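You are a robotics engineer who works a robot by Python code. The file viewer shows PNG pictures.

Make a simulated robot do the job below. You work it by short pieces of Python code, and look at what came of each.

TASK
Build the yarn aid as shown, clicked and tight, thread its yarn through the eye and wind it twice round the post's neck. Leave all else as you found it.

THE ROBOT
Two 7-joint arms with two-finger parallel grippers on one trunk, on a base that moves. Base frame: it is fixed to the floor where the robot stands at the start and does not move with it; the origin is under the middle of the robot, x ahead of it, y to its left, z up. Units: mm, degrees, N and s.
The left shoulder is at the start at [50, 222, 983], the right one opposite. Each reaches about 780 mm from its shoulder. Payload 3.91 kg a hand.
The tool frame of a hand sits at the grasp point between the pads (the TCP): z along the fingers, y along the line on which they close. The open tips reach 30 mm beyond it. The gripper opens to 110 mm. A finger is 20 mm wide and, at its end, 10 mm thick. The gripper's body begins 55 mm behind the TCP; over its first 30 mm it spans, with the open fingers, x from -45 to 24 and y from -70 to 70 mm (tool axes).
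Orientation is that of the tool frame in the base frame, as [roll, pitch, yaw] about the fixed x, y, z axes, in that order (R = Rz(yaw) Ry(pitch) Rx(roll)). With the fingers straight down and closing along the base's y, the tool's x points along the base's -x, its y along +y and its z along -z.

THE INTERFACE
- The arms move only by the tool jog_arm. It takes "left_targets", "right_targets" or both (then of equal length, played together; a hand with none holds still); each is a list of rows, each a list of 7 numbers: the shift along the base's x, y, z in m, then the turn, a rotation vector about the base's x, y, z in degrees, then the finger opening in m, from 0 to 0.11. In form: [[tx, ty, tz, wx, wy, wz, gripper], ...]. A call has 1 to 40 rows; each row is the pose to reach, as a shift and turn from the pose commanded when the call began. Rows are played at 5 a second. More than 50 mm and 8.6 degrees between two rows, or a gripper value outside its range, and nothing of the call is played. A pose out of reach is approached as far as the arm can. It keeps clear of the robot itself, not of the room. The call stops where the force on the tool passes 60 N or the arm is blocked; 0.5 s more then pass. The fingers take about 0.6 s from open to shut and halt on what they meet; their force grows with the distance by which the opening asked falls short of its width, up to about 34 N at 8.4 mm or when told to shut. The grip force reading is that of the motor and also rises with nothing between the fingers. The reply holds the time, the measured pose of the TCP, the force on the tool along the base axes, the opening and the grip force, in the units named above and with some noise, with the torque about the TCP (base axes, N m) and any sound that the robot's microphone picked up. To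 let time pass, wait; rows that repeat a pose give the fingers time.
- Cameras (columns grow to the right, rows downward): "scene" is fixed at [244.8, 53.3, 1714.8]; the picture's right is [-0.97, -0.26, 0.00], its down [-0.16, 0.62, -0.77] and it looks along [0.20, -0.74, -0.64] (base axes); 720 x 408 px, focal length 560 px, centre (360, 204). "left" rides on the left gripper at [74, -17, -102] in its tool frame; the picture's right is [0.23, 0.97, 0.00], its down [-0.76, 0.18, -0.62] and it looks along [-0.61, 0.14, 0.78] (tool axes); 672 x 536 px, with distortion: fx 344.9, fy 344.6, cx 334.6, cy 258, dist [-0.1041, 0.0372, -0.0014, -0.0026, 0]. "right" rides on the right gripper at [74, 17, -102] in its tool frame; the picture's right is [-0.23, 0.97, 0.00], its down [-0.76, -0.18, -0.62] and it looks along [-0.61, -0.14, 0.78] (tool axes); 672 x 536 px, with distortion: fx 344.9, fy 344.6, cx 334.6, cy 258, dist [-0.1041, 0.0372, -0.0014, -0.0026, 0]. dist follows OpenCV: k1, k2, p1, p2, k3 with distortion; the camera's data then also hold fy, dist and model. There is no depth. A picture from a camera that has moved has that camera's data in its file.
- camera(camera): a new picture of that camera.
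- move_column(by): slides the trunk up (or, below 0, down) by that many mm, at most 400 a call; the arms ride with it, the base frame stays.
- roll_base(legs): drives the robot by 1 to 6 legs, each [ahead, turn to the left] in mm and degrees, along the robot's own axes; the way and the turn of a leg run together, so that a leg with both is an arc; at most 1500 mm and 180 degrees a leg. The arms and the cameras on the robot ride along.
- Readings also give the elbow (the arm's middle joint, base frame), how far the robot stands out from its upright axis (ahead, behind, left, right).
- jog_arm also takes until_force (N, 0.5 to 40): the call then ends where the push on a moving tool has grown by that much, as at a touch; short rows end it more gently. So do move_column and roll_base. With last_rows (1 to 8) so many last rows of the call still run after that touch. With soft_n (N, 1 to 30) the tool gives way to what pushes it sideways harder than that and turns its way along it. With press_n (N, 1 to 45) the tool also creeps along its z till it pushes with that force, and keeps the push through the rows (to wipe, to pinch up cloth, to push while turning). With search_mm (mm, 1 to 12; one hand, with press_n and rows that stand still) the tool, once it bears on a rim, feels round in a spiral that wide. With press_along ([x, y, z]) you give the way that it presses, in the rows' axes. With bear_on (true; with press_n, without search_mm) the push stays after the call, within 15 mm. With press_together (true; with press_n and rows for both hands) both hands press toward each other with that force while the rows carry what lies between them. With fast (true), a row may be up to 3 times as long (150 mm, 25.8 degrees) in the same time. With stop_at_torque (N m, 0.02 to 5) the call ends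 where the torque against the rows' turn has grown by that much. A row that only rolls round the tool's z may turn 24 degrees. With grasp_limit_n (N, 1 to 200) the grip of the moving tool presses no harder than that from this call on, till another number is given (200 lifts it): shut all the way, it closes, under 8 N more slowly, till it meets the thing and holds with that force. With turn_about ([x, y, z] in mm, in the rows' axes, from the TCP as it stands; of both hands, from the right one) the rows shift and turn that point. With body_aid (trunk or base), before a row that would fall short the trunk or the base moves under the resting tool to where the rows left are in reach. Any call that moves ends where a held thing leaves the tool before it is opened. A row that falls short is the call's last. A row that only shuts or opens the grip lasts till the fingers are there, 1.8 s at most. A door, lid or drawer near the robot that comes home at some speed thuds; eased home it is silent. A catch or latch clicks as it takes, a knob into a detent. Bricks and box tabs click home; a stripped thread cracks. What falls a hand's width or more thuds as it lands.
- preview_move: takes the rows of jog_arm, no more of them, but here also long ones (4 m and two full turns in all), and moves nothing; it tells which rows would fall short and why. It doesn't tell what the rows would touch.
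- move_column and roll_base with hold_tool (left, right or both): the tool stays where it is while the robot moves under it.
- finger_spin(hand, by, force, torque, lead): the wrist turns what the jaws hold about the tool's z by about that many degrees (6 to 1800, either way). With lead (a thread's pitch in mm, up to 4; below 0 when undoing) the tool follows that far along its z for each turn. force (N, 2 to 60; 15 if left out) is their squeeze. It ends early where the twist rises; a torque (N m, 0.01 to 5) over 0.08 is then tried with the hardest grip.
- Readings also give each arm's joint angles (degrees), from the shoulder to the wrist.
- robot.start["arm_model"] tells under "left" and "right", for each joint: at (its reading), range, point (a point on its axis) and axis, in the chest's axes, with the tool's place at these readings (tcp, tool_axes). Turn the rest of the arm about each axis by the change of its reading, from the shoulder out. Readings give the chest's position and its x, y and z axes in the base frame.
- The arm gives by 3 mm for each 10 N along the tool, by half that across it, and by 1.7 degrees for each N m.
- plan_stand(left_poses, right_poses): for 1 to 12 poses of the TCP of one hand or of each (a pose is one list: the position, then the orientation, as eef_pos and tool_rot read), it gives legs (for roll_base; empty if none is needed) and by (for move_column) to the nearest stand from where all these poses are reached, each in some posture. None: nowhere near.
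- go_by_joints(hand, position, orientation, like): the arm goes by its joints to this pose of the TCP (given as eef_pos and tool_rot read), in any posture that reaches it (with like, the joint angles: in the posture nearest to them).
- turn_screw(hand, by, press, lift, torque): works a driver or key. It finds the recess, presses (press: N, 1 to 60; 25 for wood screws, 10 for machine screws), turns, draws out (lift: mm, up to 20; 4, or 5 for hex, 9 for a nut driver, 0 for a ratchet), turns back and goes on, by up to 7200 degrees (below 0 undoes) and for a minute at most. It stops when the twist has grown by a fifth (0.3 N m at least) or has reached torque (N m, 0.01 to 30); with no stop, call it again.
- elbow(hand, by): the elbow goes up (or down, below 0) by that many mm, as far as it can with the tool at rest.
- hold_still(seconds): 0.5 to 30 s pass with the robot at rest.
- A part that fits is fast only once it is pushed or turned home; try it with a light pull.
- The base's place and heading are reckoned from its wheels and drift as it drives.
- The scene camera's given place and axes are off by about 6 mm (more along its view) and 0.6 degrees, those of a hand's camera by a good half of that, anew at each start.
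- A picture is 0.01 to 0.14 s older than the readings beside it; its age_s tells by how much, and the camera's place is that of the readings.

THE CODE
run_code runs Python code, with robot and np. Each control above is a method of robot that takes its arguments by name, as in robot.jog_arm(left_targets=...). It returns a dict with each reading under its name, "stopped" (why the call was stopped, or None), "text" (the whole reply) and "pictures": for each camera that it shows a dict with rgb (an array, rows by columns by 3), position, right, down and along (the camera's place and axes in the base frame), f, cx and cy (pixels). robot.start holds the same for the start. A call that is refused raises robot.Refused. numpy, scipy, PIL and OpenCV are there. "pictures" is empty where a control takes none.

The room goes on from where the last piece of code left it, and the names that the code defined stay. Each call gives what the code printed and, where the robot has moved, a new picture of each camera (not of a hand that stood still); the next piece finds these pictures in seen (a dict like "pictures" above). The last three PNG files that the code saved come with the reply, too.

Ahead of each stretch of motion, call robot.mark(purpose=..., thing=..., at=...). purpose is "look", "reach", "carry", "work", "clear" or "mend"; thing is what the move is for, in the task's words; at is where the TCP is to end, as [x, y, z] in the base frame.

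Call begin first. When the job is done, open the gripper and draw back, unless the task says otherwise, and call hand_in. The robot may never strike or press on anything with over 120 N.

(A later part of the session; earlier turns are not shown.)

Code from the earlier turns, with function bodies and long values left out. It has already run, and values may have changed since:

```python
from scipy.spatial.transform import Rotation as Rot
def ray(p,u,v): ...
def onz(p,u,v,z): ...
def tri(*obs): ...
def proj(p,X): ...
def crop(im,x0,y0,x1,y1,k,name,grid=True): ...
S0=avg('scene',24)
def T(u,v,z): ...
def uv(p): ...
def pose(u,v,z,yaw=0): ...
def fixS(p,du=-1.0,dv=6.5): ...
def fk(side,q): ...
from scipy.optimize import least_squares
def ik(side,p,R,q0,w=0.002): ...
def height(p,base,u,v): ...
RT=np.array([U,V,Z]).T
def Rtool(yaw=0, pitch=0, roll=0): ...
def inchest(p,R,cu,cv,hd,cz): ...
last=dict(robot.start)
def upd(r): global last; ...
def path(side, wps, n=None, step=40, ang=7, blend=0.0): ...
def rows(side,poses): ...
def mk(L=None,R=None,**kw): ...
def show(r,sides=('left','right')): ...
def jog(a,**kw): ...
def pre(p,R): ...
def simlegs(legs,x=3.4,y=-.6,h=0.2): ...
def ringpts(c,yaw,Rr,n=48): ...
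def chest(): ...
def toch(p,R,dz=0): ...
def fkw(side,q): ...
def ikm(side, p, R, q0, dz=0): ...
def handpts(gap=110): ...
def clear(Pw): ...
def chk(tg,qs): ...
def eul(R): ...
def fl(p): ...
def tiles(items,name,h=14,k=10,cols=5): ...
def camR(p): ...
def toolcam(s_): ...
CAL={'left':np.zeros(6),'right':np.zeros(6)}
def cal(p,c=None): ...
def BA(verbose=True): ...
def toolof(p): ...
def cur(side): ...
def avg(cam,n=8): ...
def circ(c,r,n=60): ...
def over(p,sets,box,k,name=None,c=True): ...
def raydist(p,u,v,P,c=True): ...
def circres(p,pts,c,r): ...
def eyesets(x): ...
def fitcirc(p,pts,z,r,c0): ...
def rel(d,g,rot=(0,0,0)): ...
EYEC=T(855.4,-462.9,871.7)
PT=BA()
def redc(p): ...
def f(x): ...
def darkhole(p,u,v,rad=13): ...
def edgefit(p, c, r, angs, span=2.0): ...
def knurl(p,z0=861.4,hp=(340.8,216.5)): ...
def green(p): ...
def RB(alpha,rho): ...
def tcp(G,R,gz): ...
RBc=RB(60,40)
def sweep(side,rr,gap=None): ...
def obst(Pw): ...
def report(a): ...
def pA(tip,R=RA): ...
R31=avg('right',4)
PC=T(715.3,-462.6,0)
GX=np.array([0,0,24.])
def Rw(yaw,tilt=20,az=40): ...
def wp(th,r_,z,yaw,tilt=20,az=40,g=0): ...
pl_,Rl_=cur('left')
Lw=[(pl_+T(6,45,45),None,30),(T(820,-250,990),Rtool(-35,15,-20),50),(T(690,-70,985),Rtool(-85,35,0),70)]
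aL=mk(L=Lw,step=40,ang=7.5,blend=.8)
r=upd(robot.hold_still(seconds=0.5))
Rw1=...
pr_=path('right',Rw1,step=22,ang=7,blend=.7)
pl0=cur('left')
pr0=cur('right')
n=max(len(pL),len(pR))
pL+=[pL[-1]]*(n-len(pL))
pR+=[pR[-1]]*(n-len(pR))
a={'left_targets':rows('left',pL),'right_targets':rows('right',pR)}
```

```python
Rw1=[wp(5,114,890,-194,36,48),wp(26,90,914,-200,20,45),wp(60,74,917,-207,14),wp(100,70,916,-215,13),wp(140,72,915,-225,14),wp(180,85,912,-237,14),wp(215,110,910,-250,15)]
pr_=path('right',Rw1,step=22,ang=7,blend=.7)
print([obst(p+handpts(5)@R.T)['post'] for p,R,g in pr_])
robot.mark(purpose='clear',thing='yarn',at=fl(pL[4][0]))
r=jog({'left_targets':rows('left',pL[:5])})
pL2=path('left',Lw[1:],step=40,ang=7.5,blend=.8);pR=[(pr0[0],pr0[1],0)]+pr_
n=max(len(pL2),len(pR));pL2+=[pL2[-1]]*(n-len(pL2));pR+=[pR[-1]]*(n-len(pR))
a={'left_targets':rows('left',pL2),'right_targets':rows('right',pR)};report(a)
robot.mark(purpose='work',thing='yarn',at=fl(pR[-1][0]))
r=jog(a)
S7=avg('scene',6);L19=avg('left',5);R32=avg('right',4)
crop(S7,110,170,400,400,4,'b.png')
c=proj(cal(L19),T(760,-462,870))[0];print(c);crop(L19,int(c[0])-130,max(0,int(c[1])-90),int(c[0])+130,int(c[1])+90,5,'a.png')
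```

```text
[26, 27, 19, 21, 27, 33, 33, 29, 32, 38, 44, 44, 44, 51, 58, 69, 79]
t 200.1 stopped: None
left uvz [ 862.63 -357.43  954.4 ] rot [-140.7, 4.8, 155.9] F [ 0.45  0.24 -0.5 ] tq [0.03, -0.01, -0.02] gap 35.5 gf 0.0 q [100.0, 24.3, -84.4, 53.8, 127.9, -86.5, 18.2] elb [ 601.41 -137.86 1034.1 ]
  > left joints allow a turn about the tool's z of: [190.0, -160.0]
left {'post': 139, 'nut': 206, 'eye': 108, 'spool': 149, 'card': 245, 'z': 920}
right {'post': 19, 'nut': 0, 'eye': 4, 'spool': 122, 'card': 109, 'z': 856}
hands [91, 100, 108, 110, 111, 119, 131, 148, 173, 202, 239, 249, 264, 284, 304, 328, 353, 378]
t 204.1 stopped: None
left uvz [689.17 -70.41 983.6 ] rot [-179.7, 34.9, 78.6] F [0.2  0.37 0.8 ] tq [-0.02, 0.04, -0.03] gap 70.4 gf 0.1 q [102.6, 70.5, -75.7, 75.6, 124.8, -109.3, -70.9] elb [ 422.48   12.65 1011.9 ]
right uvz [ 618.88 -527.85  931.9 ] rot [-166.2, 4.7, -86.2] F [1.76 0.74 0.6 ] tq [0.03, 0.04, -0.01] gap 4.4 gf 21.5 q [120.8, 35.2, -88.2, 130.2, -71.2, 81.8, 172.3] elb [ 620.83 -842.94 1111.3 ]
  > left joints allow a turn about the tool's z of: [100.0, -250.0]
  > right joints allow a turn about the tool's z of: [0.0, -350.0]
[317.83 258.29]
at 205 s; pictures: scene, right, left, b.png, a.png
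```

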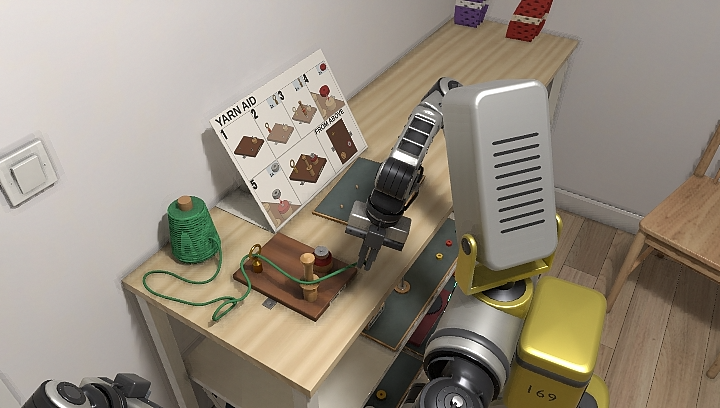

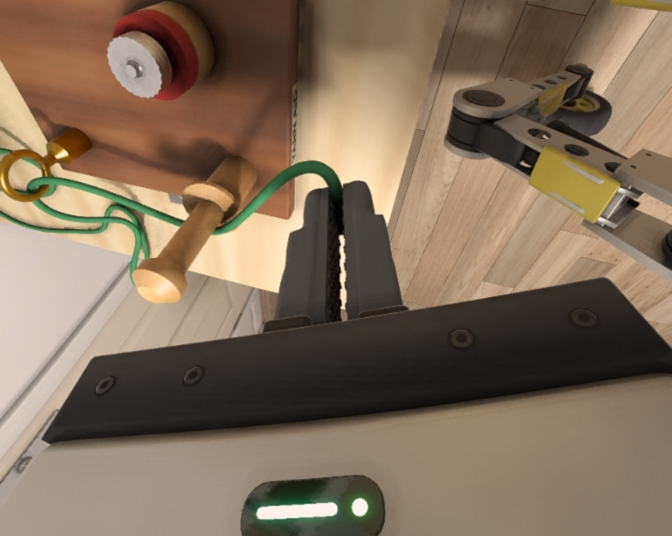

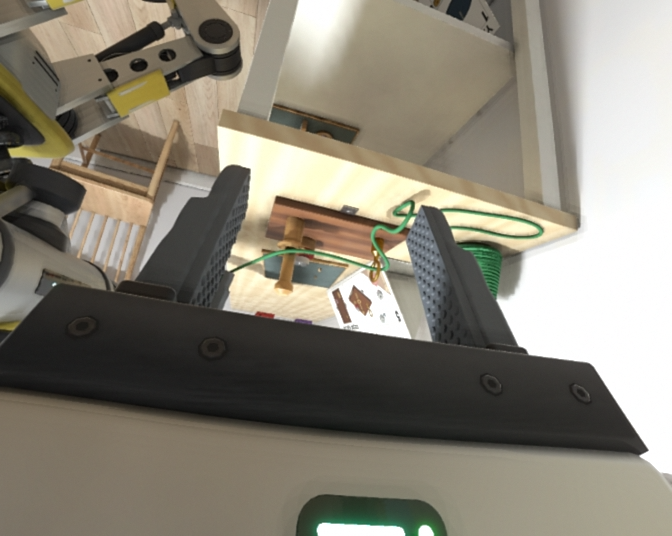

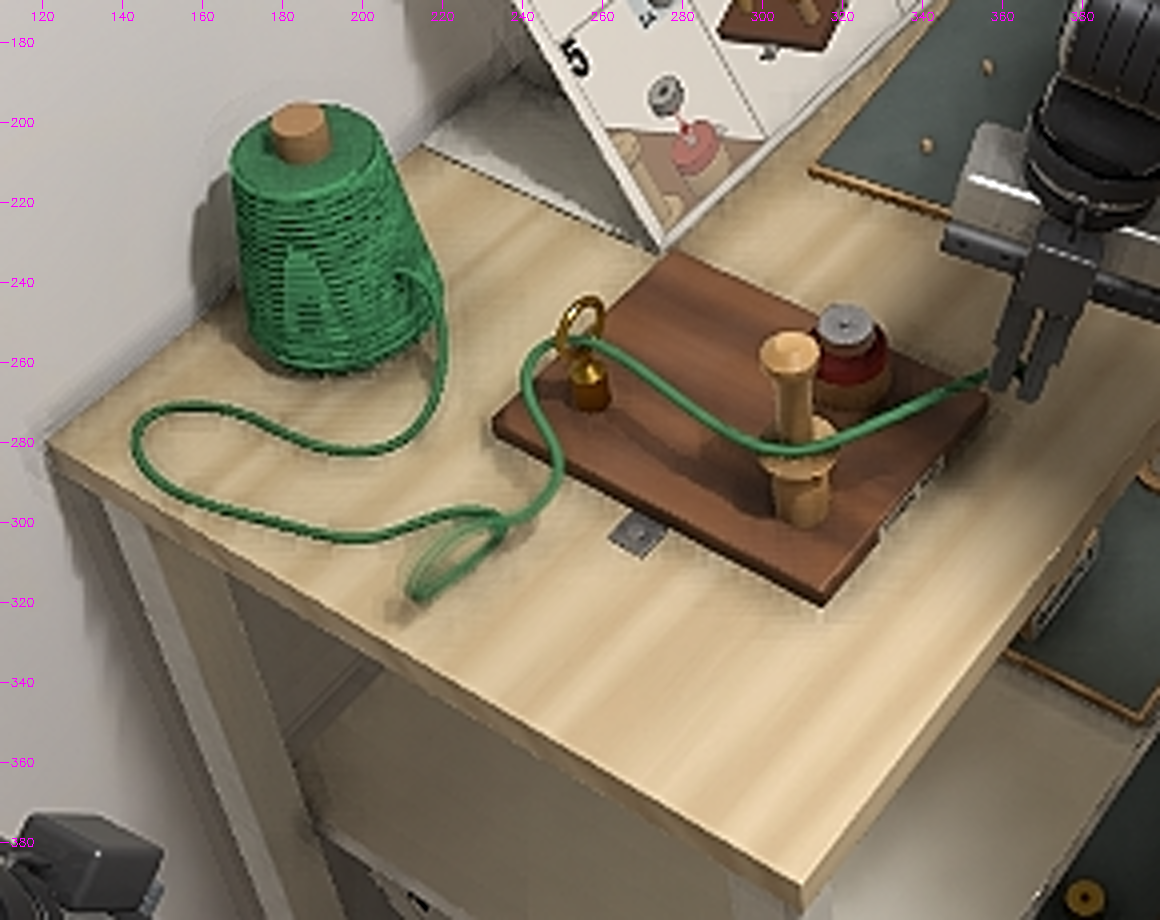

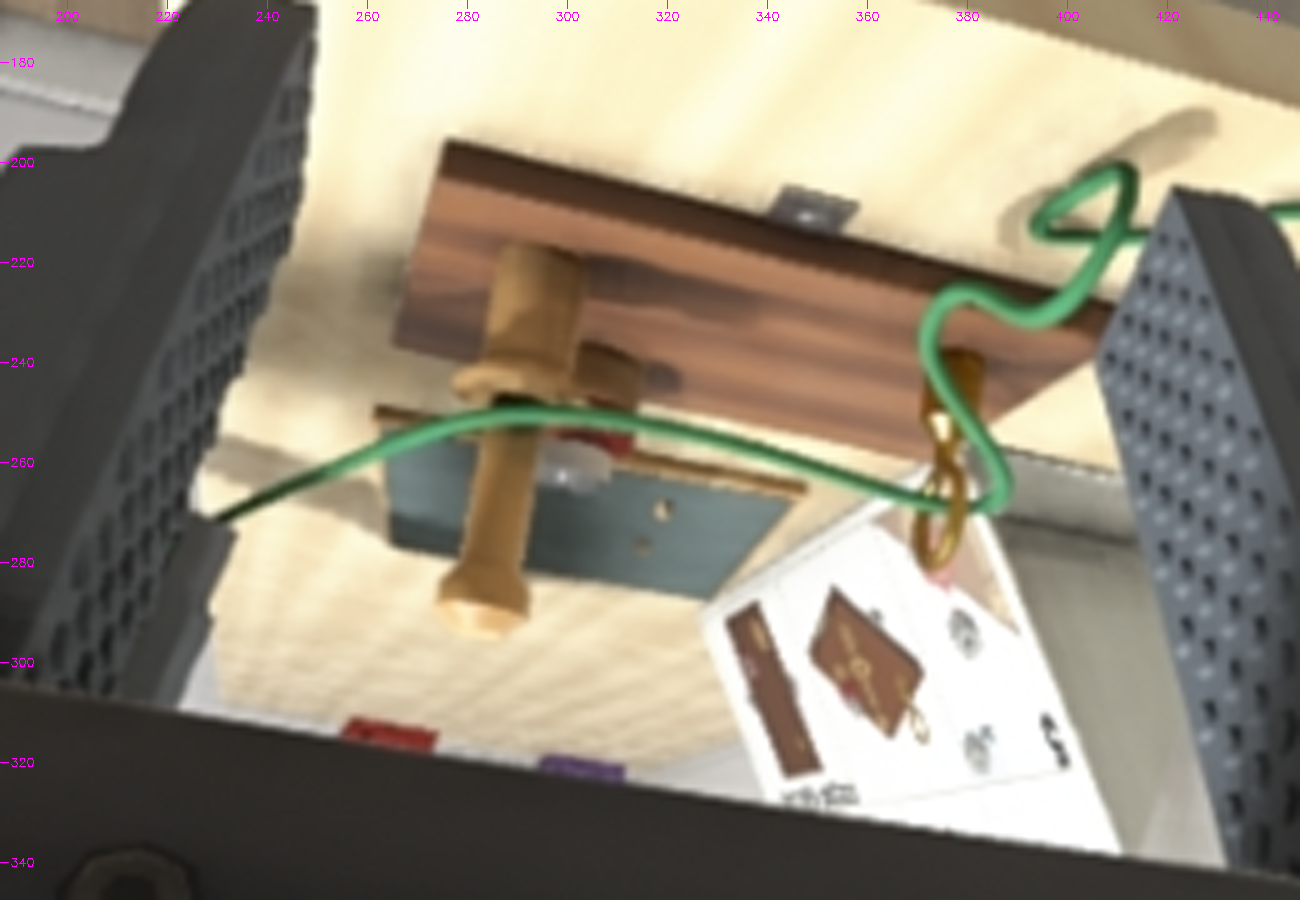

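```python
def spiral(K,dth=5):
    K=np.array(K,float);ths=np.arange(K[0,0]+dth,K[-1,0]+1e-6,dth)
    from scipy.interpolate import PchipInterpolator
    f=PchipInterpolator(K[:,0],K[:,1:]);return [wp(t,*f(t)) for t in ths]
K2=[(215,110,910,-250,15,40),(240,152,915,-256,15,40),(270,192,922,-266,15,40),(300,208,932,-275,18,35),(330,209,948,-278,22,30)]
ps=path('right',spiral(K2),step=24,ang=7)
a={'right_targets':rows('right',ps)};print(len(ps),robot.preview_move(**a)['text']);report(a)
robot.mark(purpose='work',thing='yarn',at=fl(ps[-1][0]))
r=jog(a)
def look():
    global Sx,Lx,Rx
    Sx=avg('scene',4);Lx=avg('left',4);Rx=avg('right',3)
    crop(Sx,110,170,400,400,4,'b.png');crop(Lx,200,170,450,340,5,'a.png')
look()
```

```text
17 every row is in reach
right {'post': 89, 'nut': 96, 'eye': 102, 'spool': 110, 'card': 69, 'z': 902}
hands [400, 424, 448, 470, 491, 510, 522, 528, 529, 526, 522, 515, 504, 491, 476, 460, 443]
t 209.0 stopped: None
right uvz [ 887.64 -572.79  968.1 ] rot [-162.4, 13.5, -113.0] F [-0.67 -0.2   0.2 ] tq [0.0, -0.01, 0.0] gap 4.4 gf 21.9 q [112.1, 31.4, -93.3, 78.2, -82.0, 81.7, 152.1] elb [ 646.09 -823.82 1082.5 ]
  > right joints allow a turn about the tool's z of: [20.0, -320.0]
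at 209 s; pictures: scene, right, b.png, a.png
```

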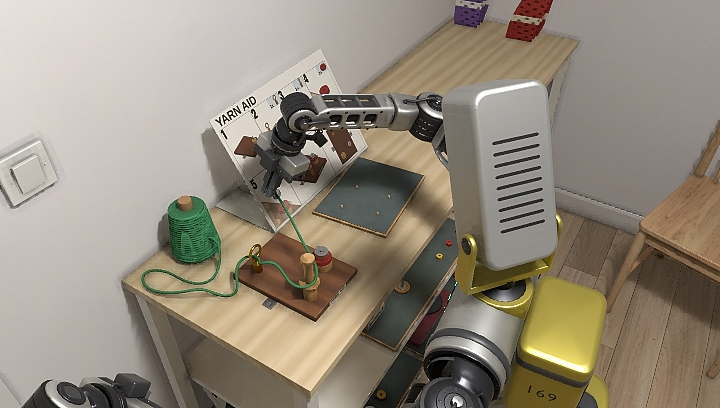

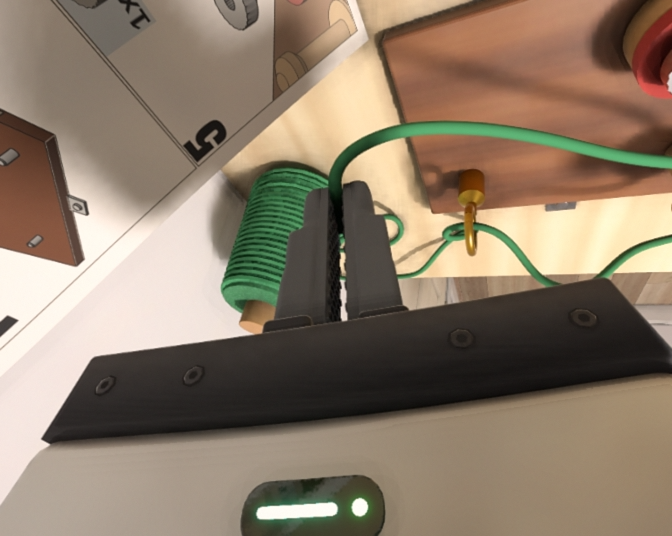

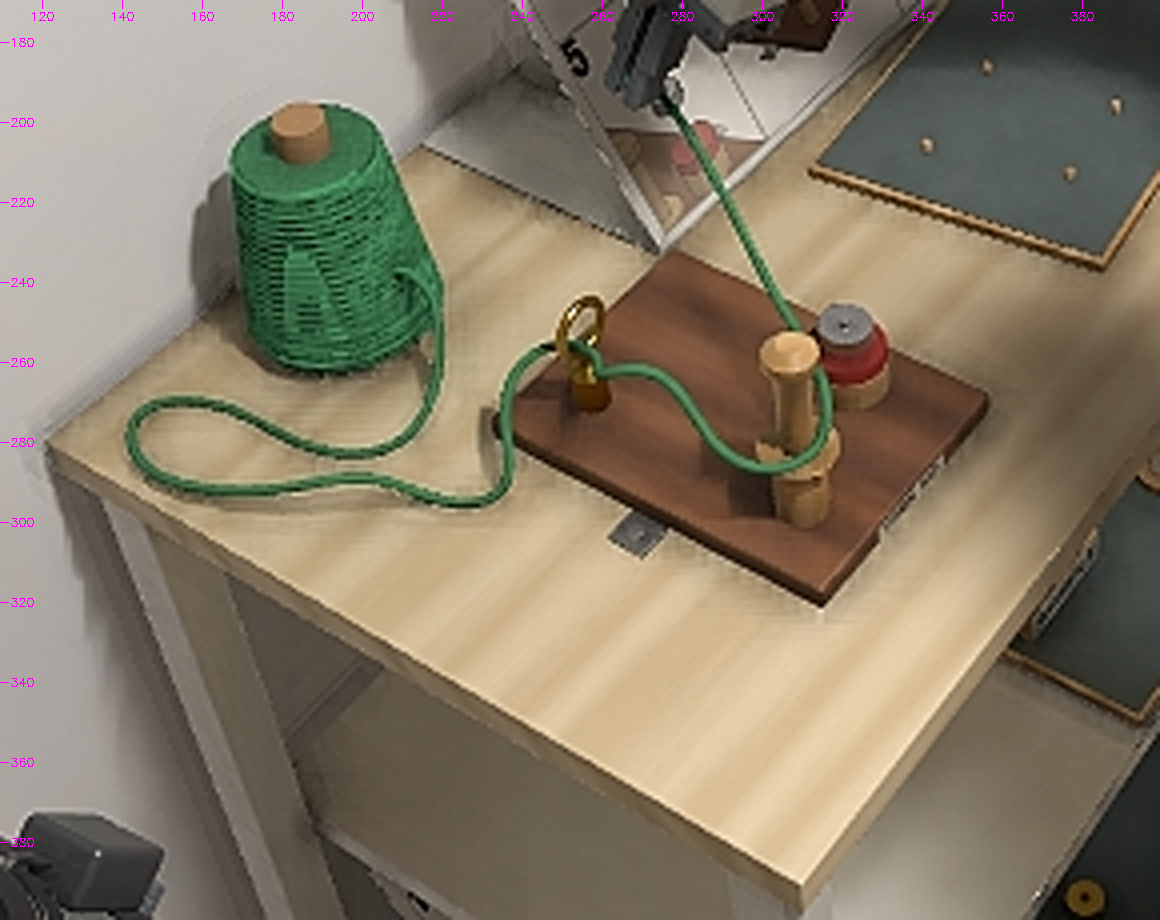

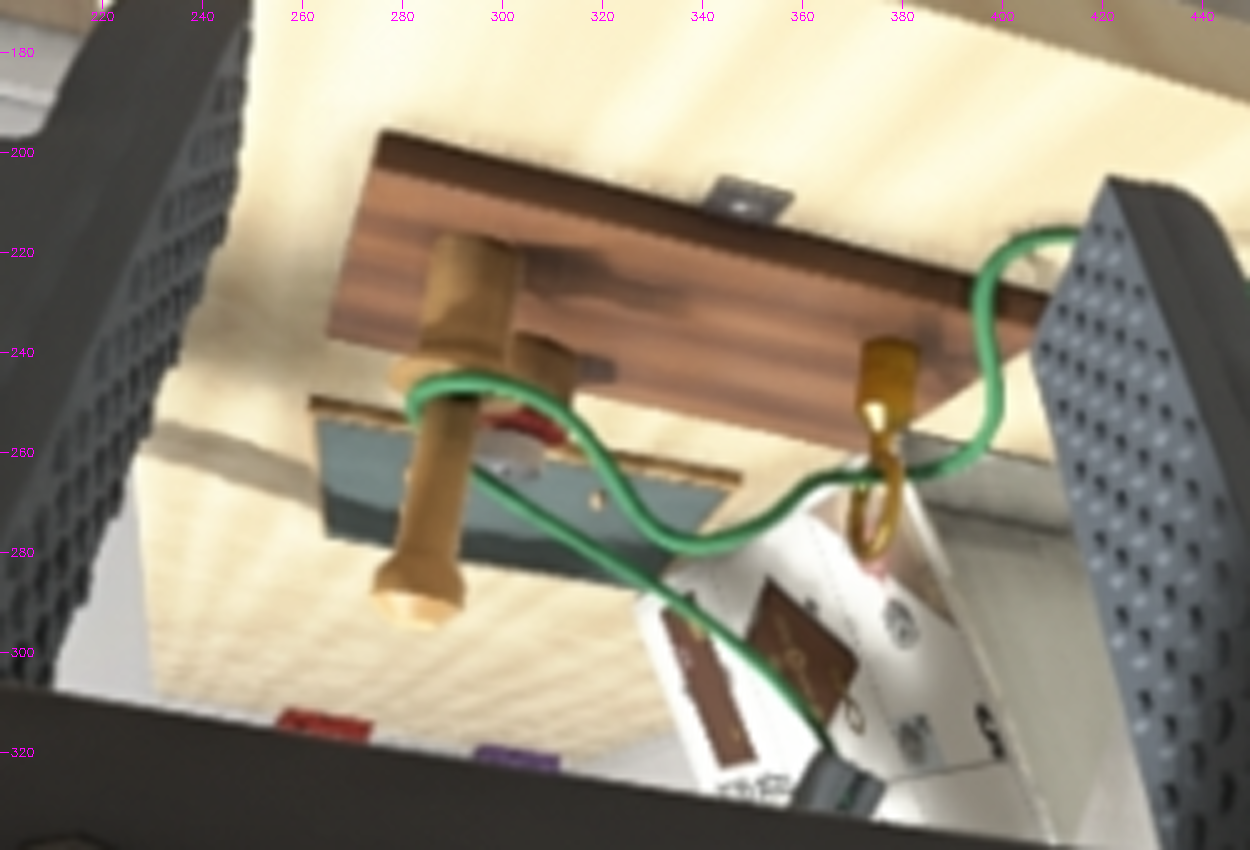

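```python
K3=[(330,209,948,-278,22,30),(350,205,970,-280,26,28),(375,205,972,-280,28,32),(400,208,945,-280,28,42),(425,208,922,-275,26,50),(450,204,912,-262,22,55),(495,196,908,-225,12,60),(540,187,908,-182,4,60)]
ps=path('right',spiral(K3),step=28,ang=7)
a={'right_targets':rows('right',ps)};print(len(ps),robot.preview_move(**a)['text']);report(a)
q=np.array(last['right_joint angles'])
for p,R,g in ps[::3]:
    q,e,m_=ikm('right',p,R,q);print(uv(p).round(),q.round(),round(e,1),round(m_))
```

```text
28 every row is in reach
right {'post': 63, 'nut': 147, 'eye': 88, 'spool': 62, 'card': 71, 'z': 899}
hands [423, 400, 376, 350, 325, 299, 273, 248, 223, 201, 182, 166, 158, 146, 144, 146, 145, 141, 139, 145, 160, 181, 206, 232, 257, 277, 296, 314]
[ 897. -549.  980.] [ 123.   25. -111.   74.  -69.   71.  150.] 0.0 22
[ 911. -470.  993.] [ 126.    9. -120.   61.  -58.   65.  151.] 0.0 21
[ 895. -389.  988.] [ 124.   -2. -119.   52.  -55.   64.  154.] 0.0 18
[ 854. -323.  961.] [ 124.  -10. -120.   53.  -50.   59.  160.] 0.0 12
[ 788. -279.  942.] [ 128.  -15. -121.   60.  -44.   55.  162.] 0.0 8
[ 707. -266.  934.] [ 137.  -17. -120.   72.  -38.   53.  158.] 0.0 6
[ 628. -287.  932.] [ 141.  -14. -112.   86.  -42.   55.  151.] 0.0 9
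[ 569. -335.  932.] [ 138.   -6. -101.  100.  -51.   63.  145.] 0.0 17
[ 535. -398.  932.] [131.   3. -91. 114. -57.  72. 135.] 0.0 26
[ 527. -464.  932.] [128.  14. -87. 124. -56.  77. 117.] 0.0 20
at 209 s; pictures: scene
```

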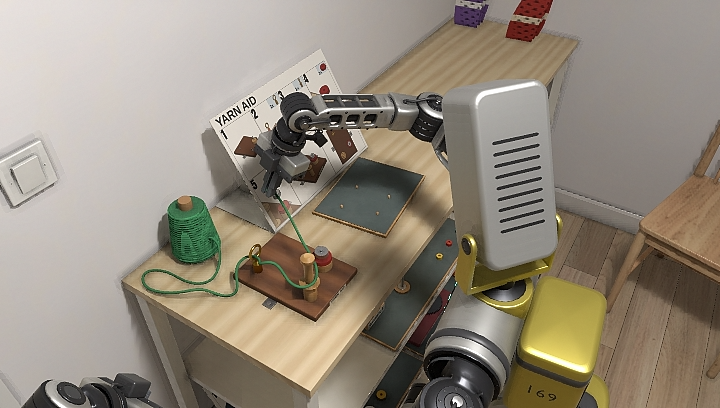

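```python
W3=spiral(K3);i450=(450-330)//5
ps=path('right',W3[:i450],step=28,ang=7)
robot.mark(purpose='work',thing='yarn',at=fl(ps[-1][0]))
r=jog({'right_targets':rows('right',ps)});look()
```

```text
t 212.7 stopped: None
right uvz [ 713.13 -264.99  936.9 ] rot [-164.7, 15.9, -96.7] F [ 0.08  0.76 -0.8 ] tq [-0.02, 0.0, -0.03] gap 4.4 gf 21.6 q [112.1, -11.0, -90.1, 70.5, -80.3, 74.8, 171.7] elb [ 642.76 -609.02 1088.6 ]
  > right joints allow a turn about the tool's z of: [0.0, -340.0]
at 213 s; pictures: scene, right, b.png, a.png
```

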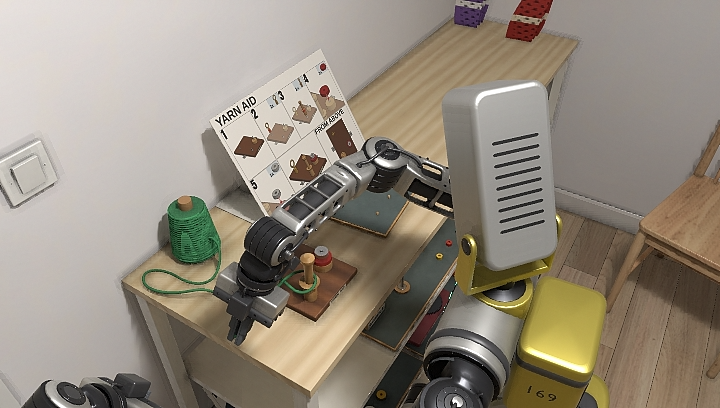

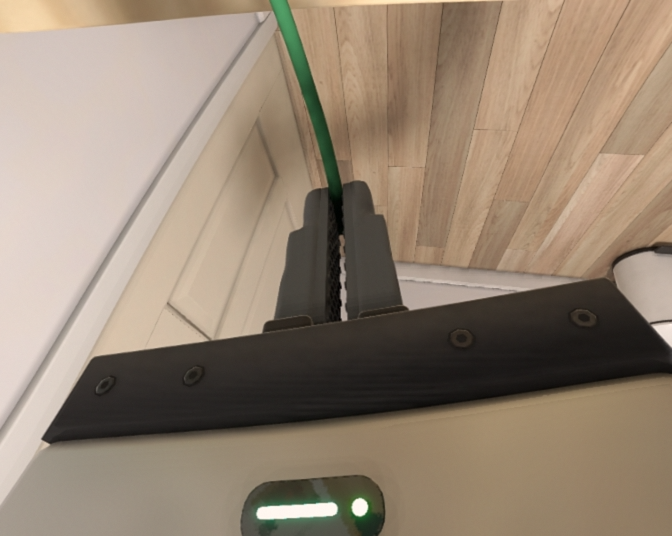

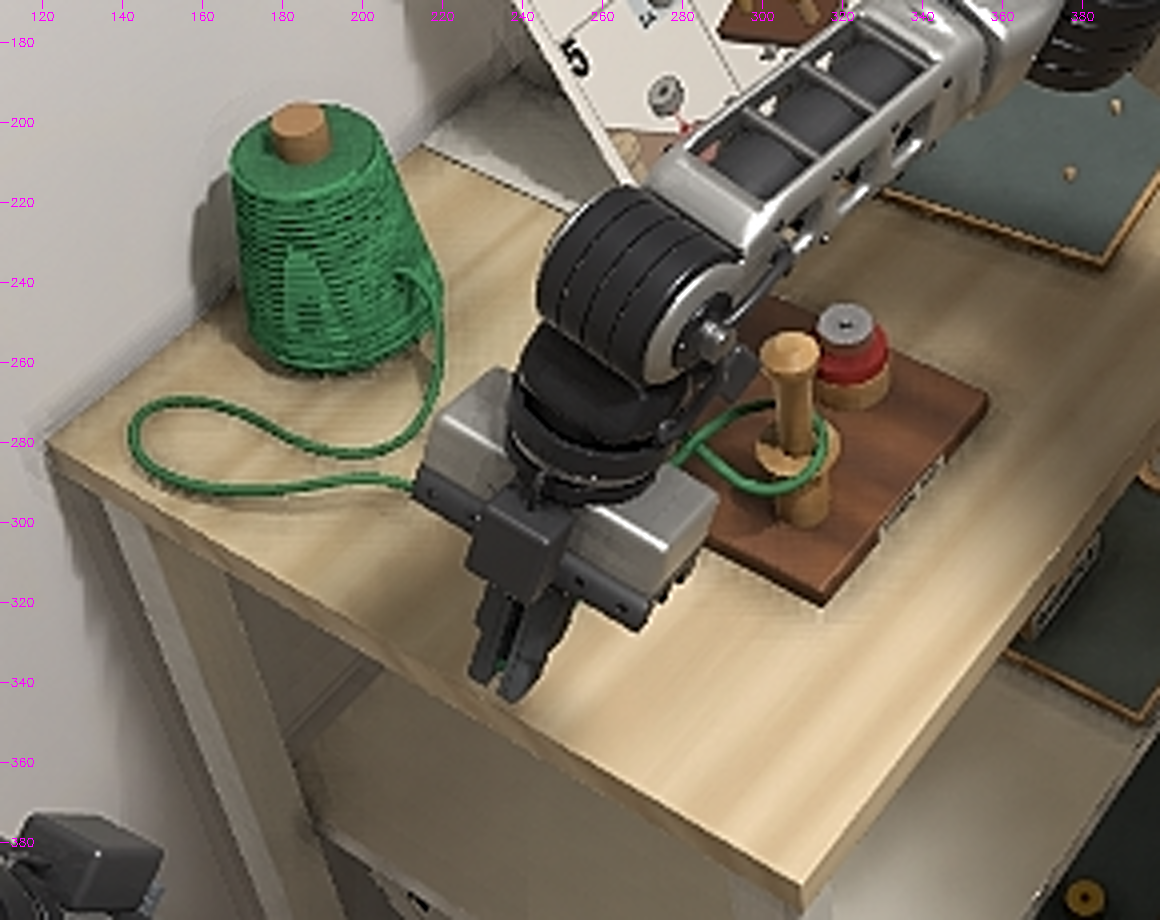

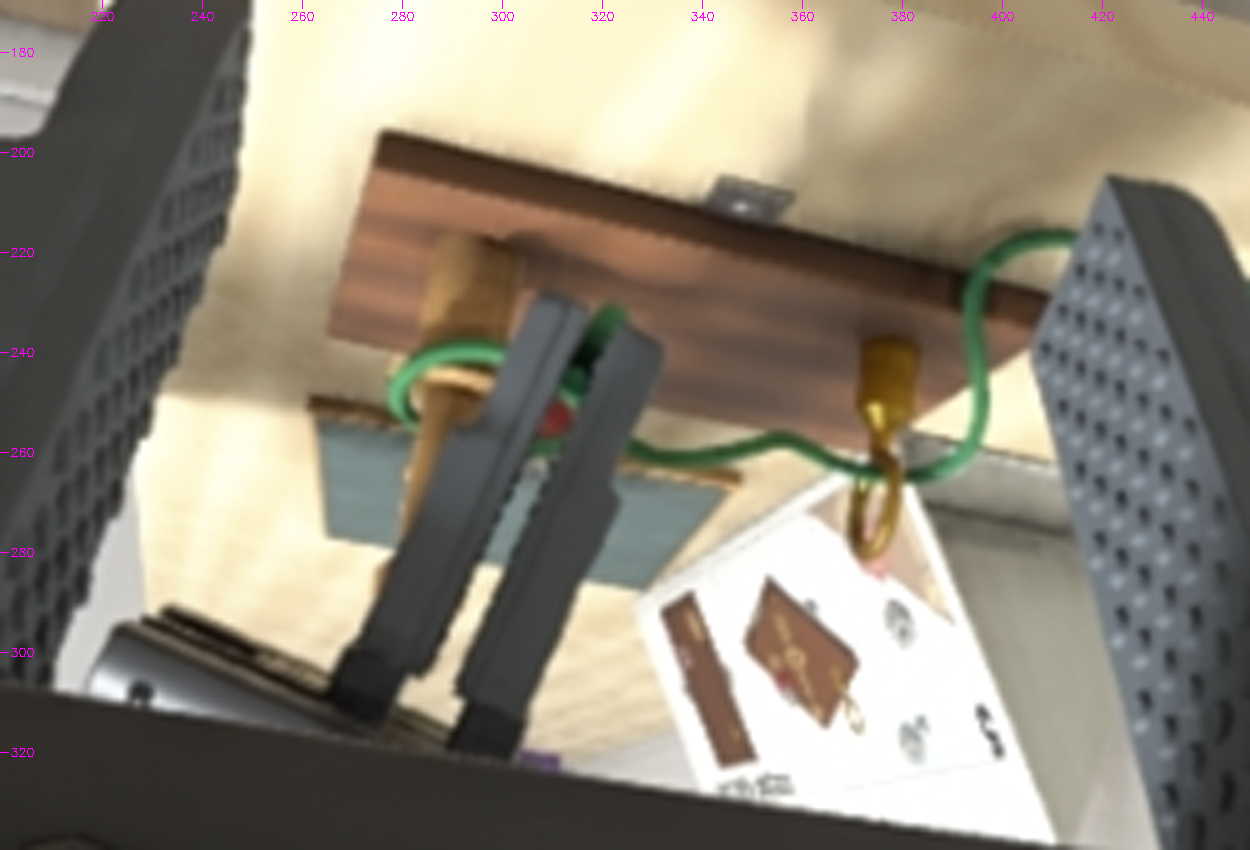

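```python
SP=[(PT['eyepin'],257.3,264.9),(PT['postpin'],309.8,289.8),(PT['disc'],395.7,174.3),(PT['nut'],377,216.9),(PT['peg2'],388.3,194.8),(PT['peg1'],377.3,212),(PT['yend'],374,281.2),(T(715.3,-462.6,937),306.8,255.8),(T(745.8,-547.4,865),320.5,250),(EYEC,254.6,251),(T(830,-822,931),356,151.3),(PT['br1'],270,309),(PT['br2'],261.7,304)]
S0['side']='scene'
def f(c): 
    p=cal(S0,c);return np.concatenate([proj(p,X)[0]-[u,v] for X,u,v in SP]+[c[:3]/30])
r_=least_squares(f,np.zeros(6));CAL['scene']=r_.x;print(r_.x,r_.fun.round(1))
Sx=avg('scene',12);Lx=avg('left',10)
crop(Sx,265,245,335,310,14,'b.png');crop(Lx,265,220,345,280,14,'a.png')
```

```text
[-4.13 -2.56 -1.32 -0.71 -0.5  -0.27] [-0.  -0.2 -0.1  0.2  0.1  0.5 -0.3  0.2  0.1  1.  -0.5  0.2  0.3 -0.5
 -0.3  0.1  0.2 -0.2  0.3  1.1  0.2 -1.8  0.2 -0.3 -0.1 -0.4 -0.1 -0.1
 -0. ]
at 213 s; pictures: b.png, a.png
```

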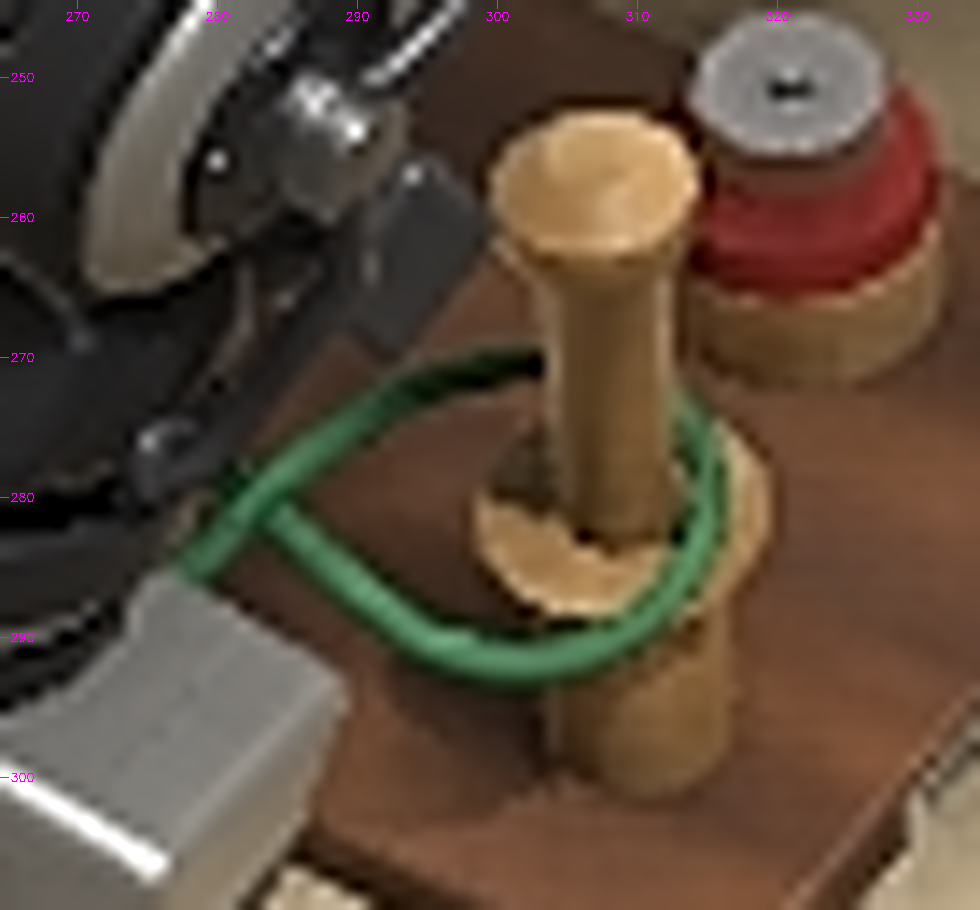

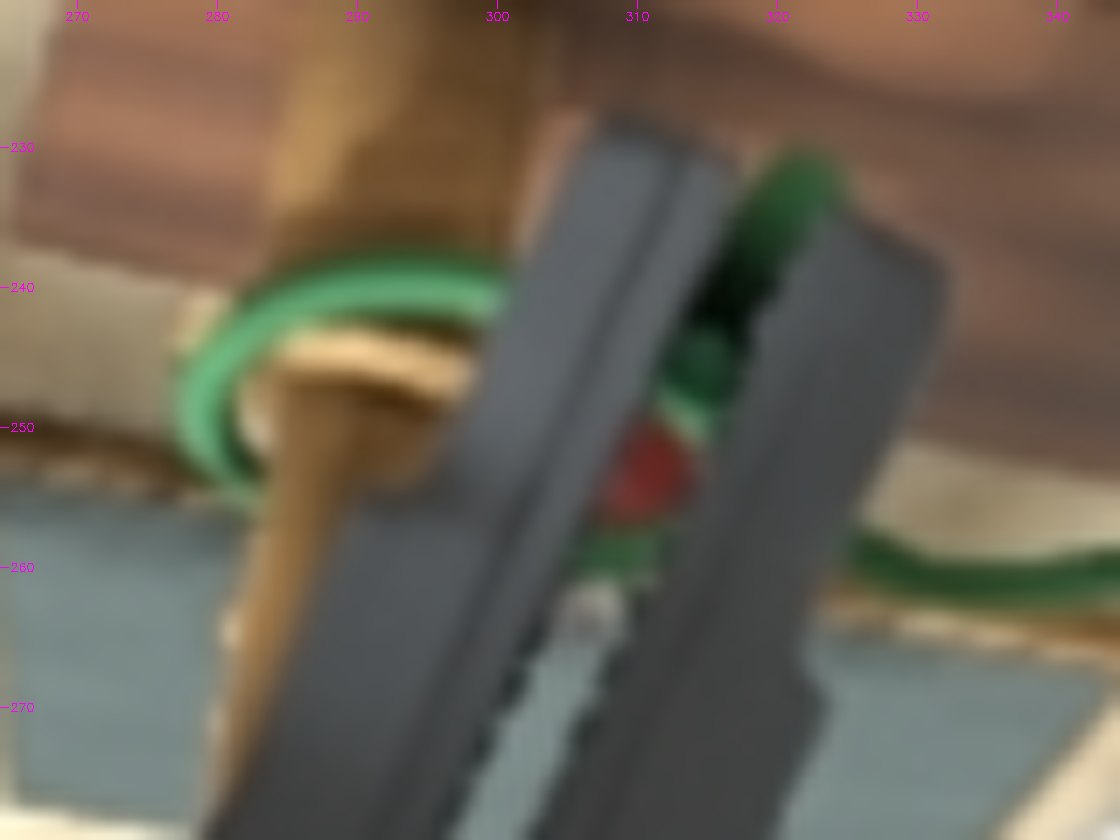

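```python
K4=[(450,204,912,-262,22,55),(495,202,914,-225,12,60),(540,200,916,-182,4,60),(585,200,918,-138,4,40),(630,200,922,-95,10,35)]
ps=path('right',spiral(K4),step=30,ang=7.5)
a={'right_targets':rows('right',ps)};print(len(ps),robot.preview_move(**a)['text']);report(a)
robot.mark(purpose='work',thing='yarn',at=fl(ps[-1][0]))
r=jog(a)
def look():
    global Sx,Lx,Rx
    Sx=avg('scene',5);Lx=avg('left',5);Rx=avg('right',3)
    crop(Sx,220,220,360,340,8,'b.png');crop(Lx,240,200,420,310,7,'a.png')
look()
```

```text
23 every row is in reach
right {'post': 85, 'nut': 107, 'eye': 184, 'spool': 268, 'card': 212, 'z': 902}
hands [144, 140, 137, 145, 164, 189, 216, 244, 268, 289, 313, 337, 362, 379, 392, 405, 417, 429, 441, 452, 461, 470, 477]
t 217.8 stopped: None
right uvz [ 710.2  -665.64  942.4 ] rot [172.8, -6.4, 68.8] F [-0.29  0.96 -1.5 ] tq [0.03, -0.02, 0.0] gap 4.4 gf 21.8 q [99.0, 56.9, -69.6, 118.8, -77.0, 103.7, -14.2] elb [ 586.49 -933.32 1017.8 ]
  > right joints allow a turn about the tool's z of: [190.0, -160.0]
at 218 s; pictures: scene, right, b.png, a.png
```

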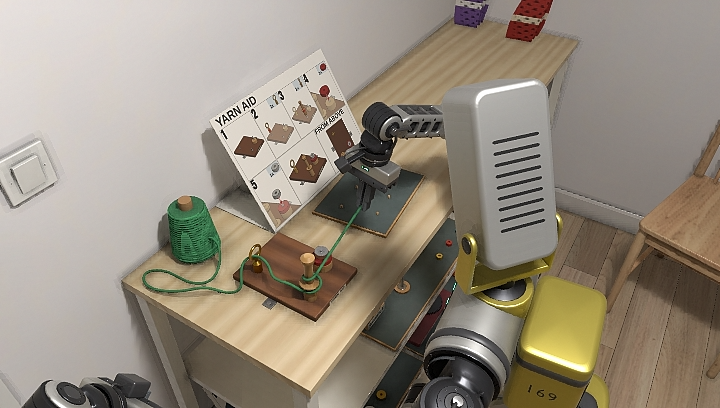

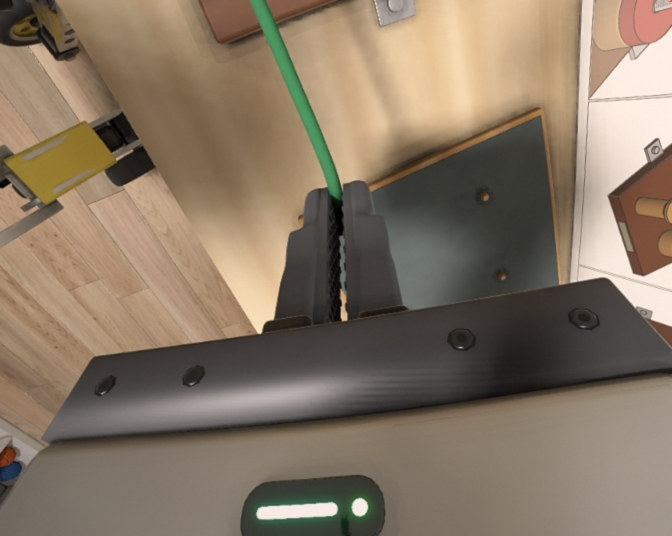

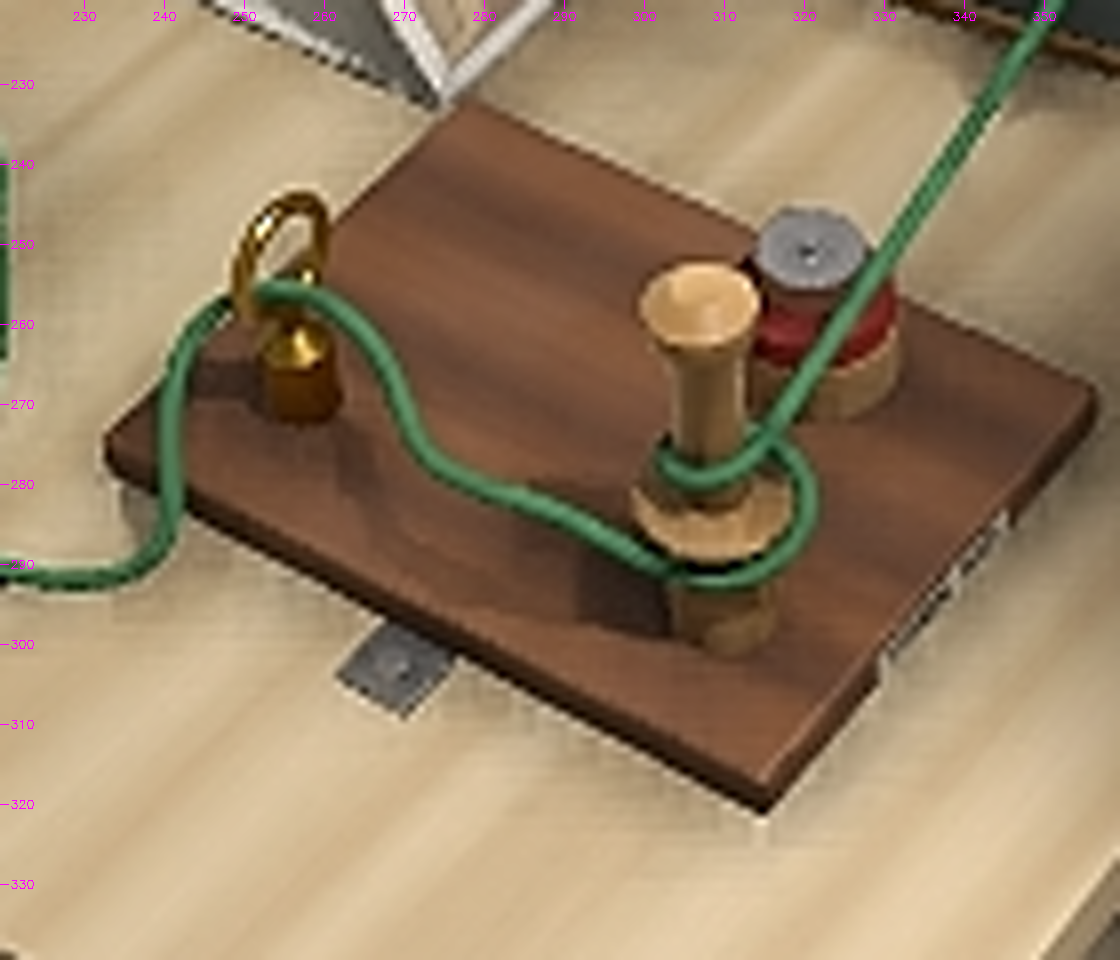

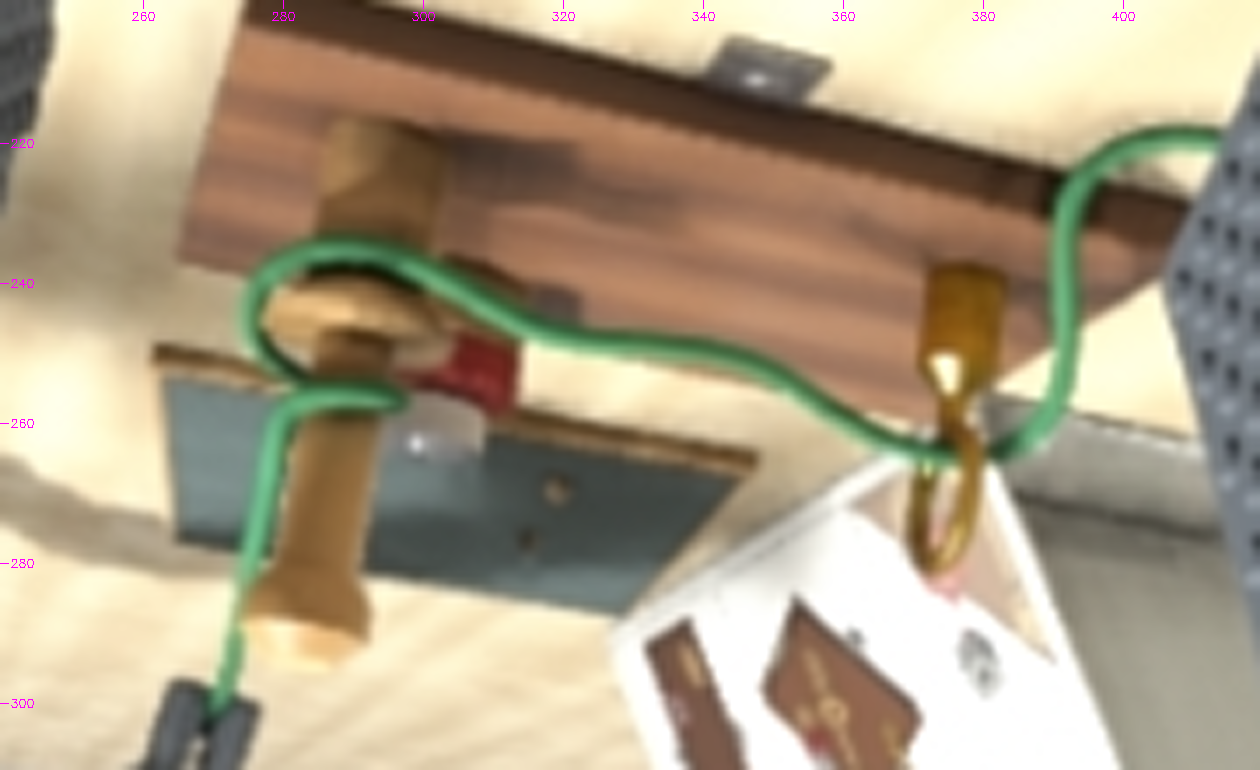

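```python
K5=[(630,200,922,-95,10,35),(660,187,930,-66,16,32),(690,170,945,-37,20,30)]
ps=path('right',spiral(K5),step=30,ang=7.5)
a={'right_targets':rows('right',ps)};print(len(ps),robot.preview_move(**a)['text']);report(a)
robot.mark(purpose='work',thing='yarn',at=fl(ps[-1][0]))
r=jog(a);look()
```

```text
8 every row is in reach
right {'post': 104, 'nut': 92, 'eye': 80, 'spool': 126, 'card': 101, 'z': 915}
hands [478, 477, 465, 453, 438, 424, 408, 393]
t 219.8 stopped: None
right uvz [ 856.59 -552.29  969.9 ] rot [161.4, 7.6, 125.0] F [-0.68  0.53  0.1 ] tq [0.03, 0.0, 0.01] gap 4.4 gf 21.3 q [99.6, 29.1, -72.4, 83.8, -94.4, 95.8, -82.2] elb [ 663.77 -814.93 1035.9 ]
  > right joints allow a turn about the tool's z of: [250.0, -90.0]
at 220 s; pictures: scene, right, b.png, a.png
```

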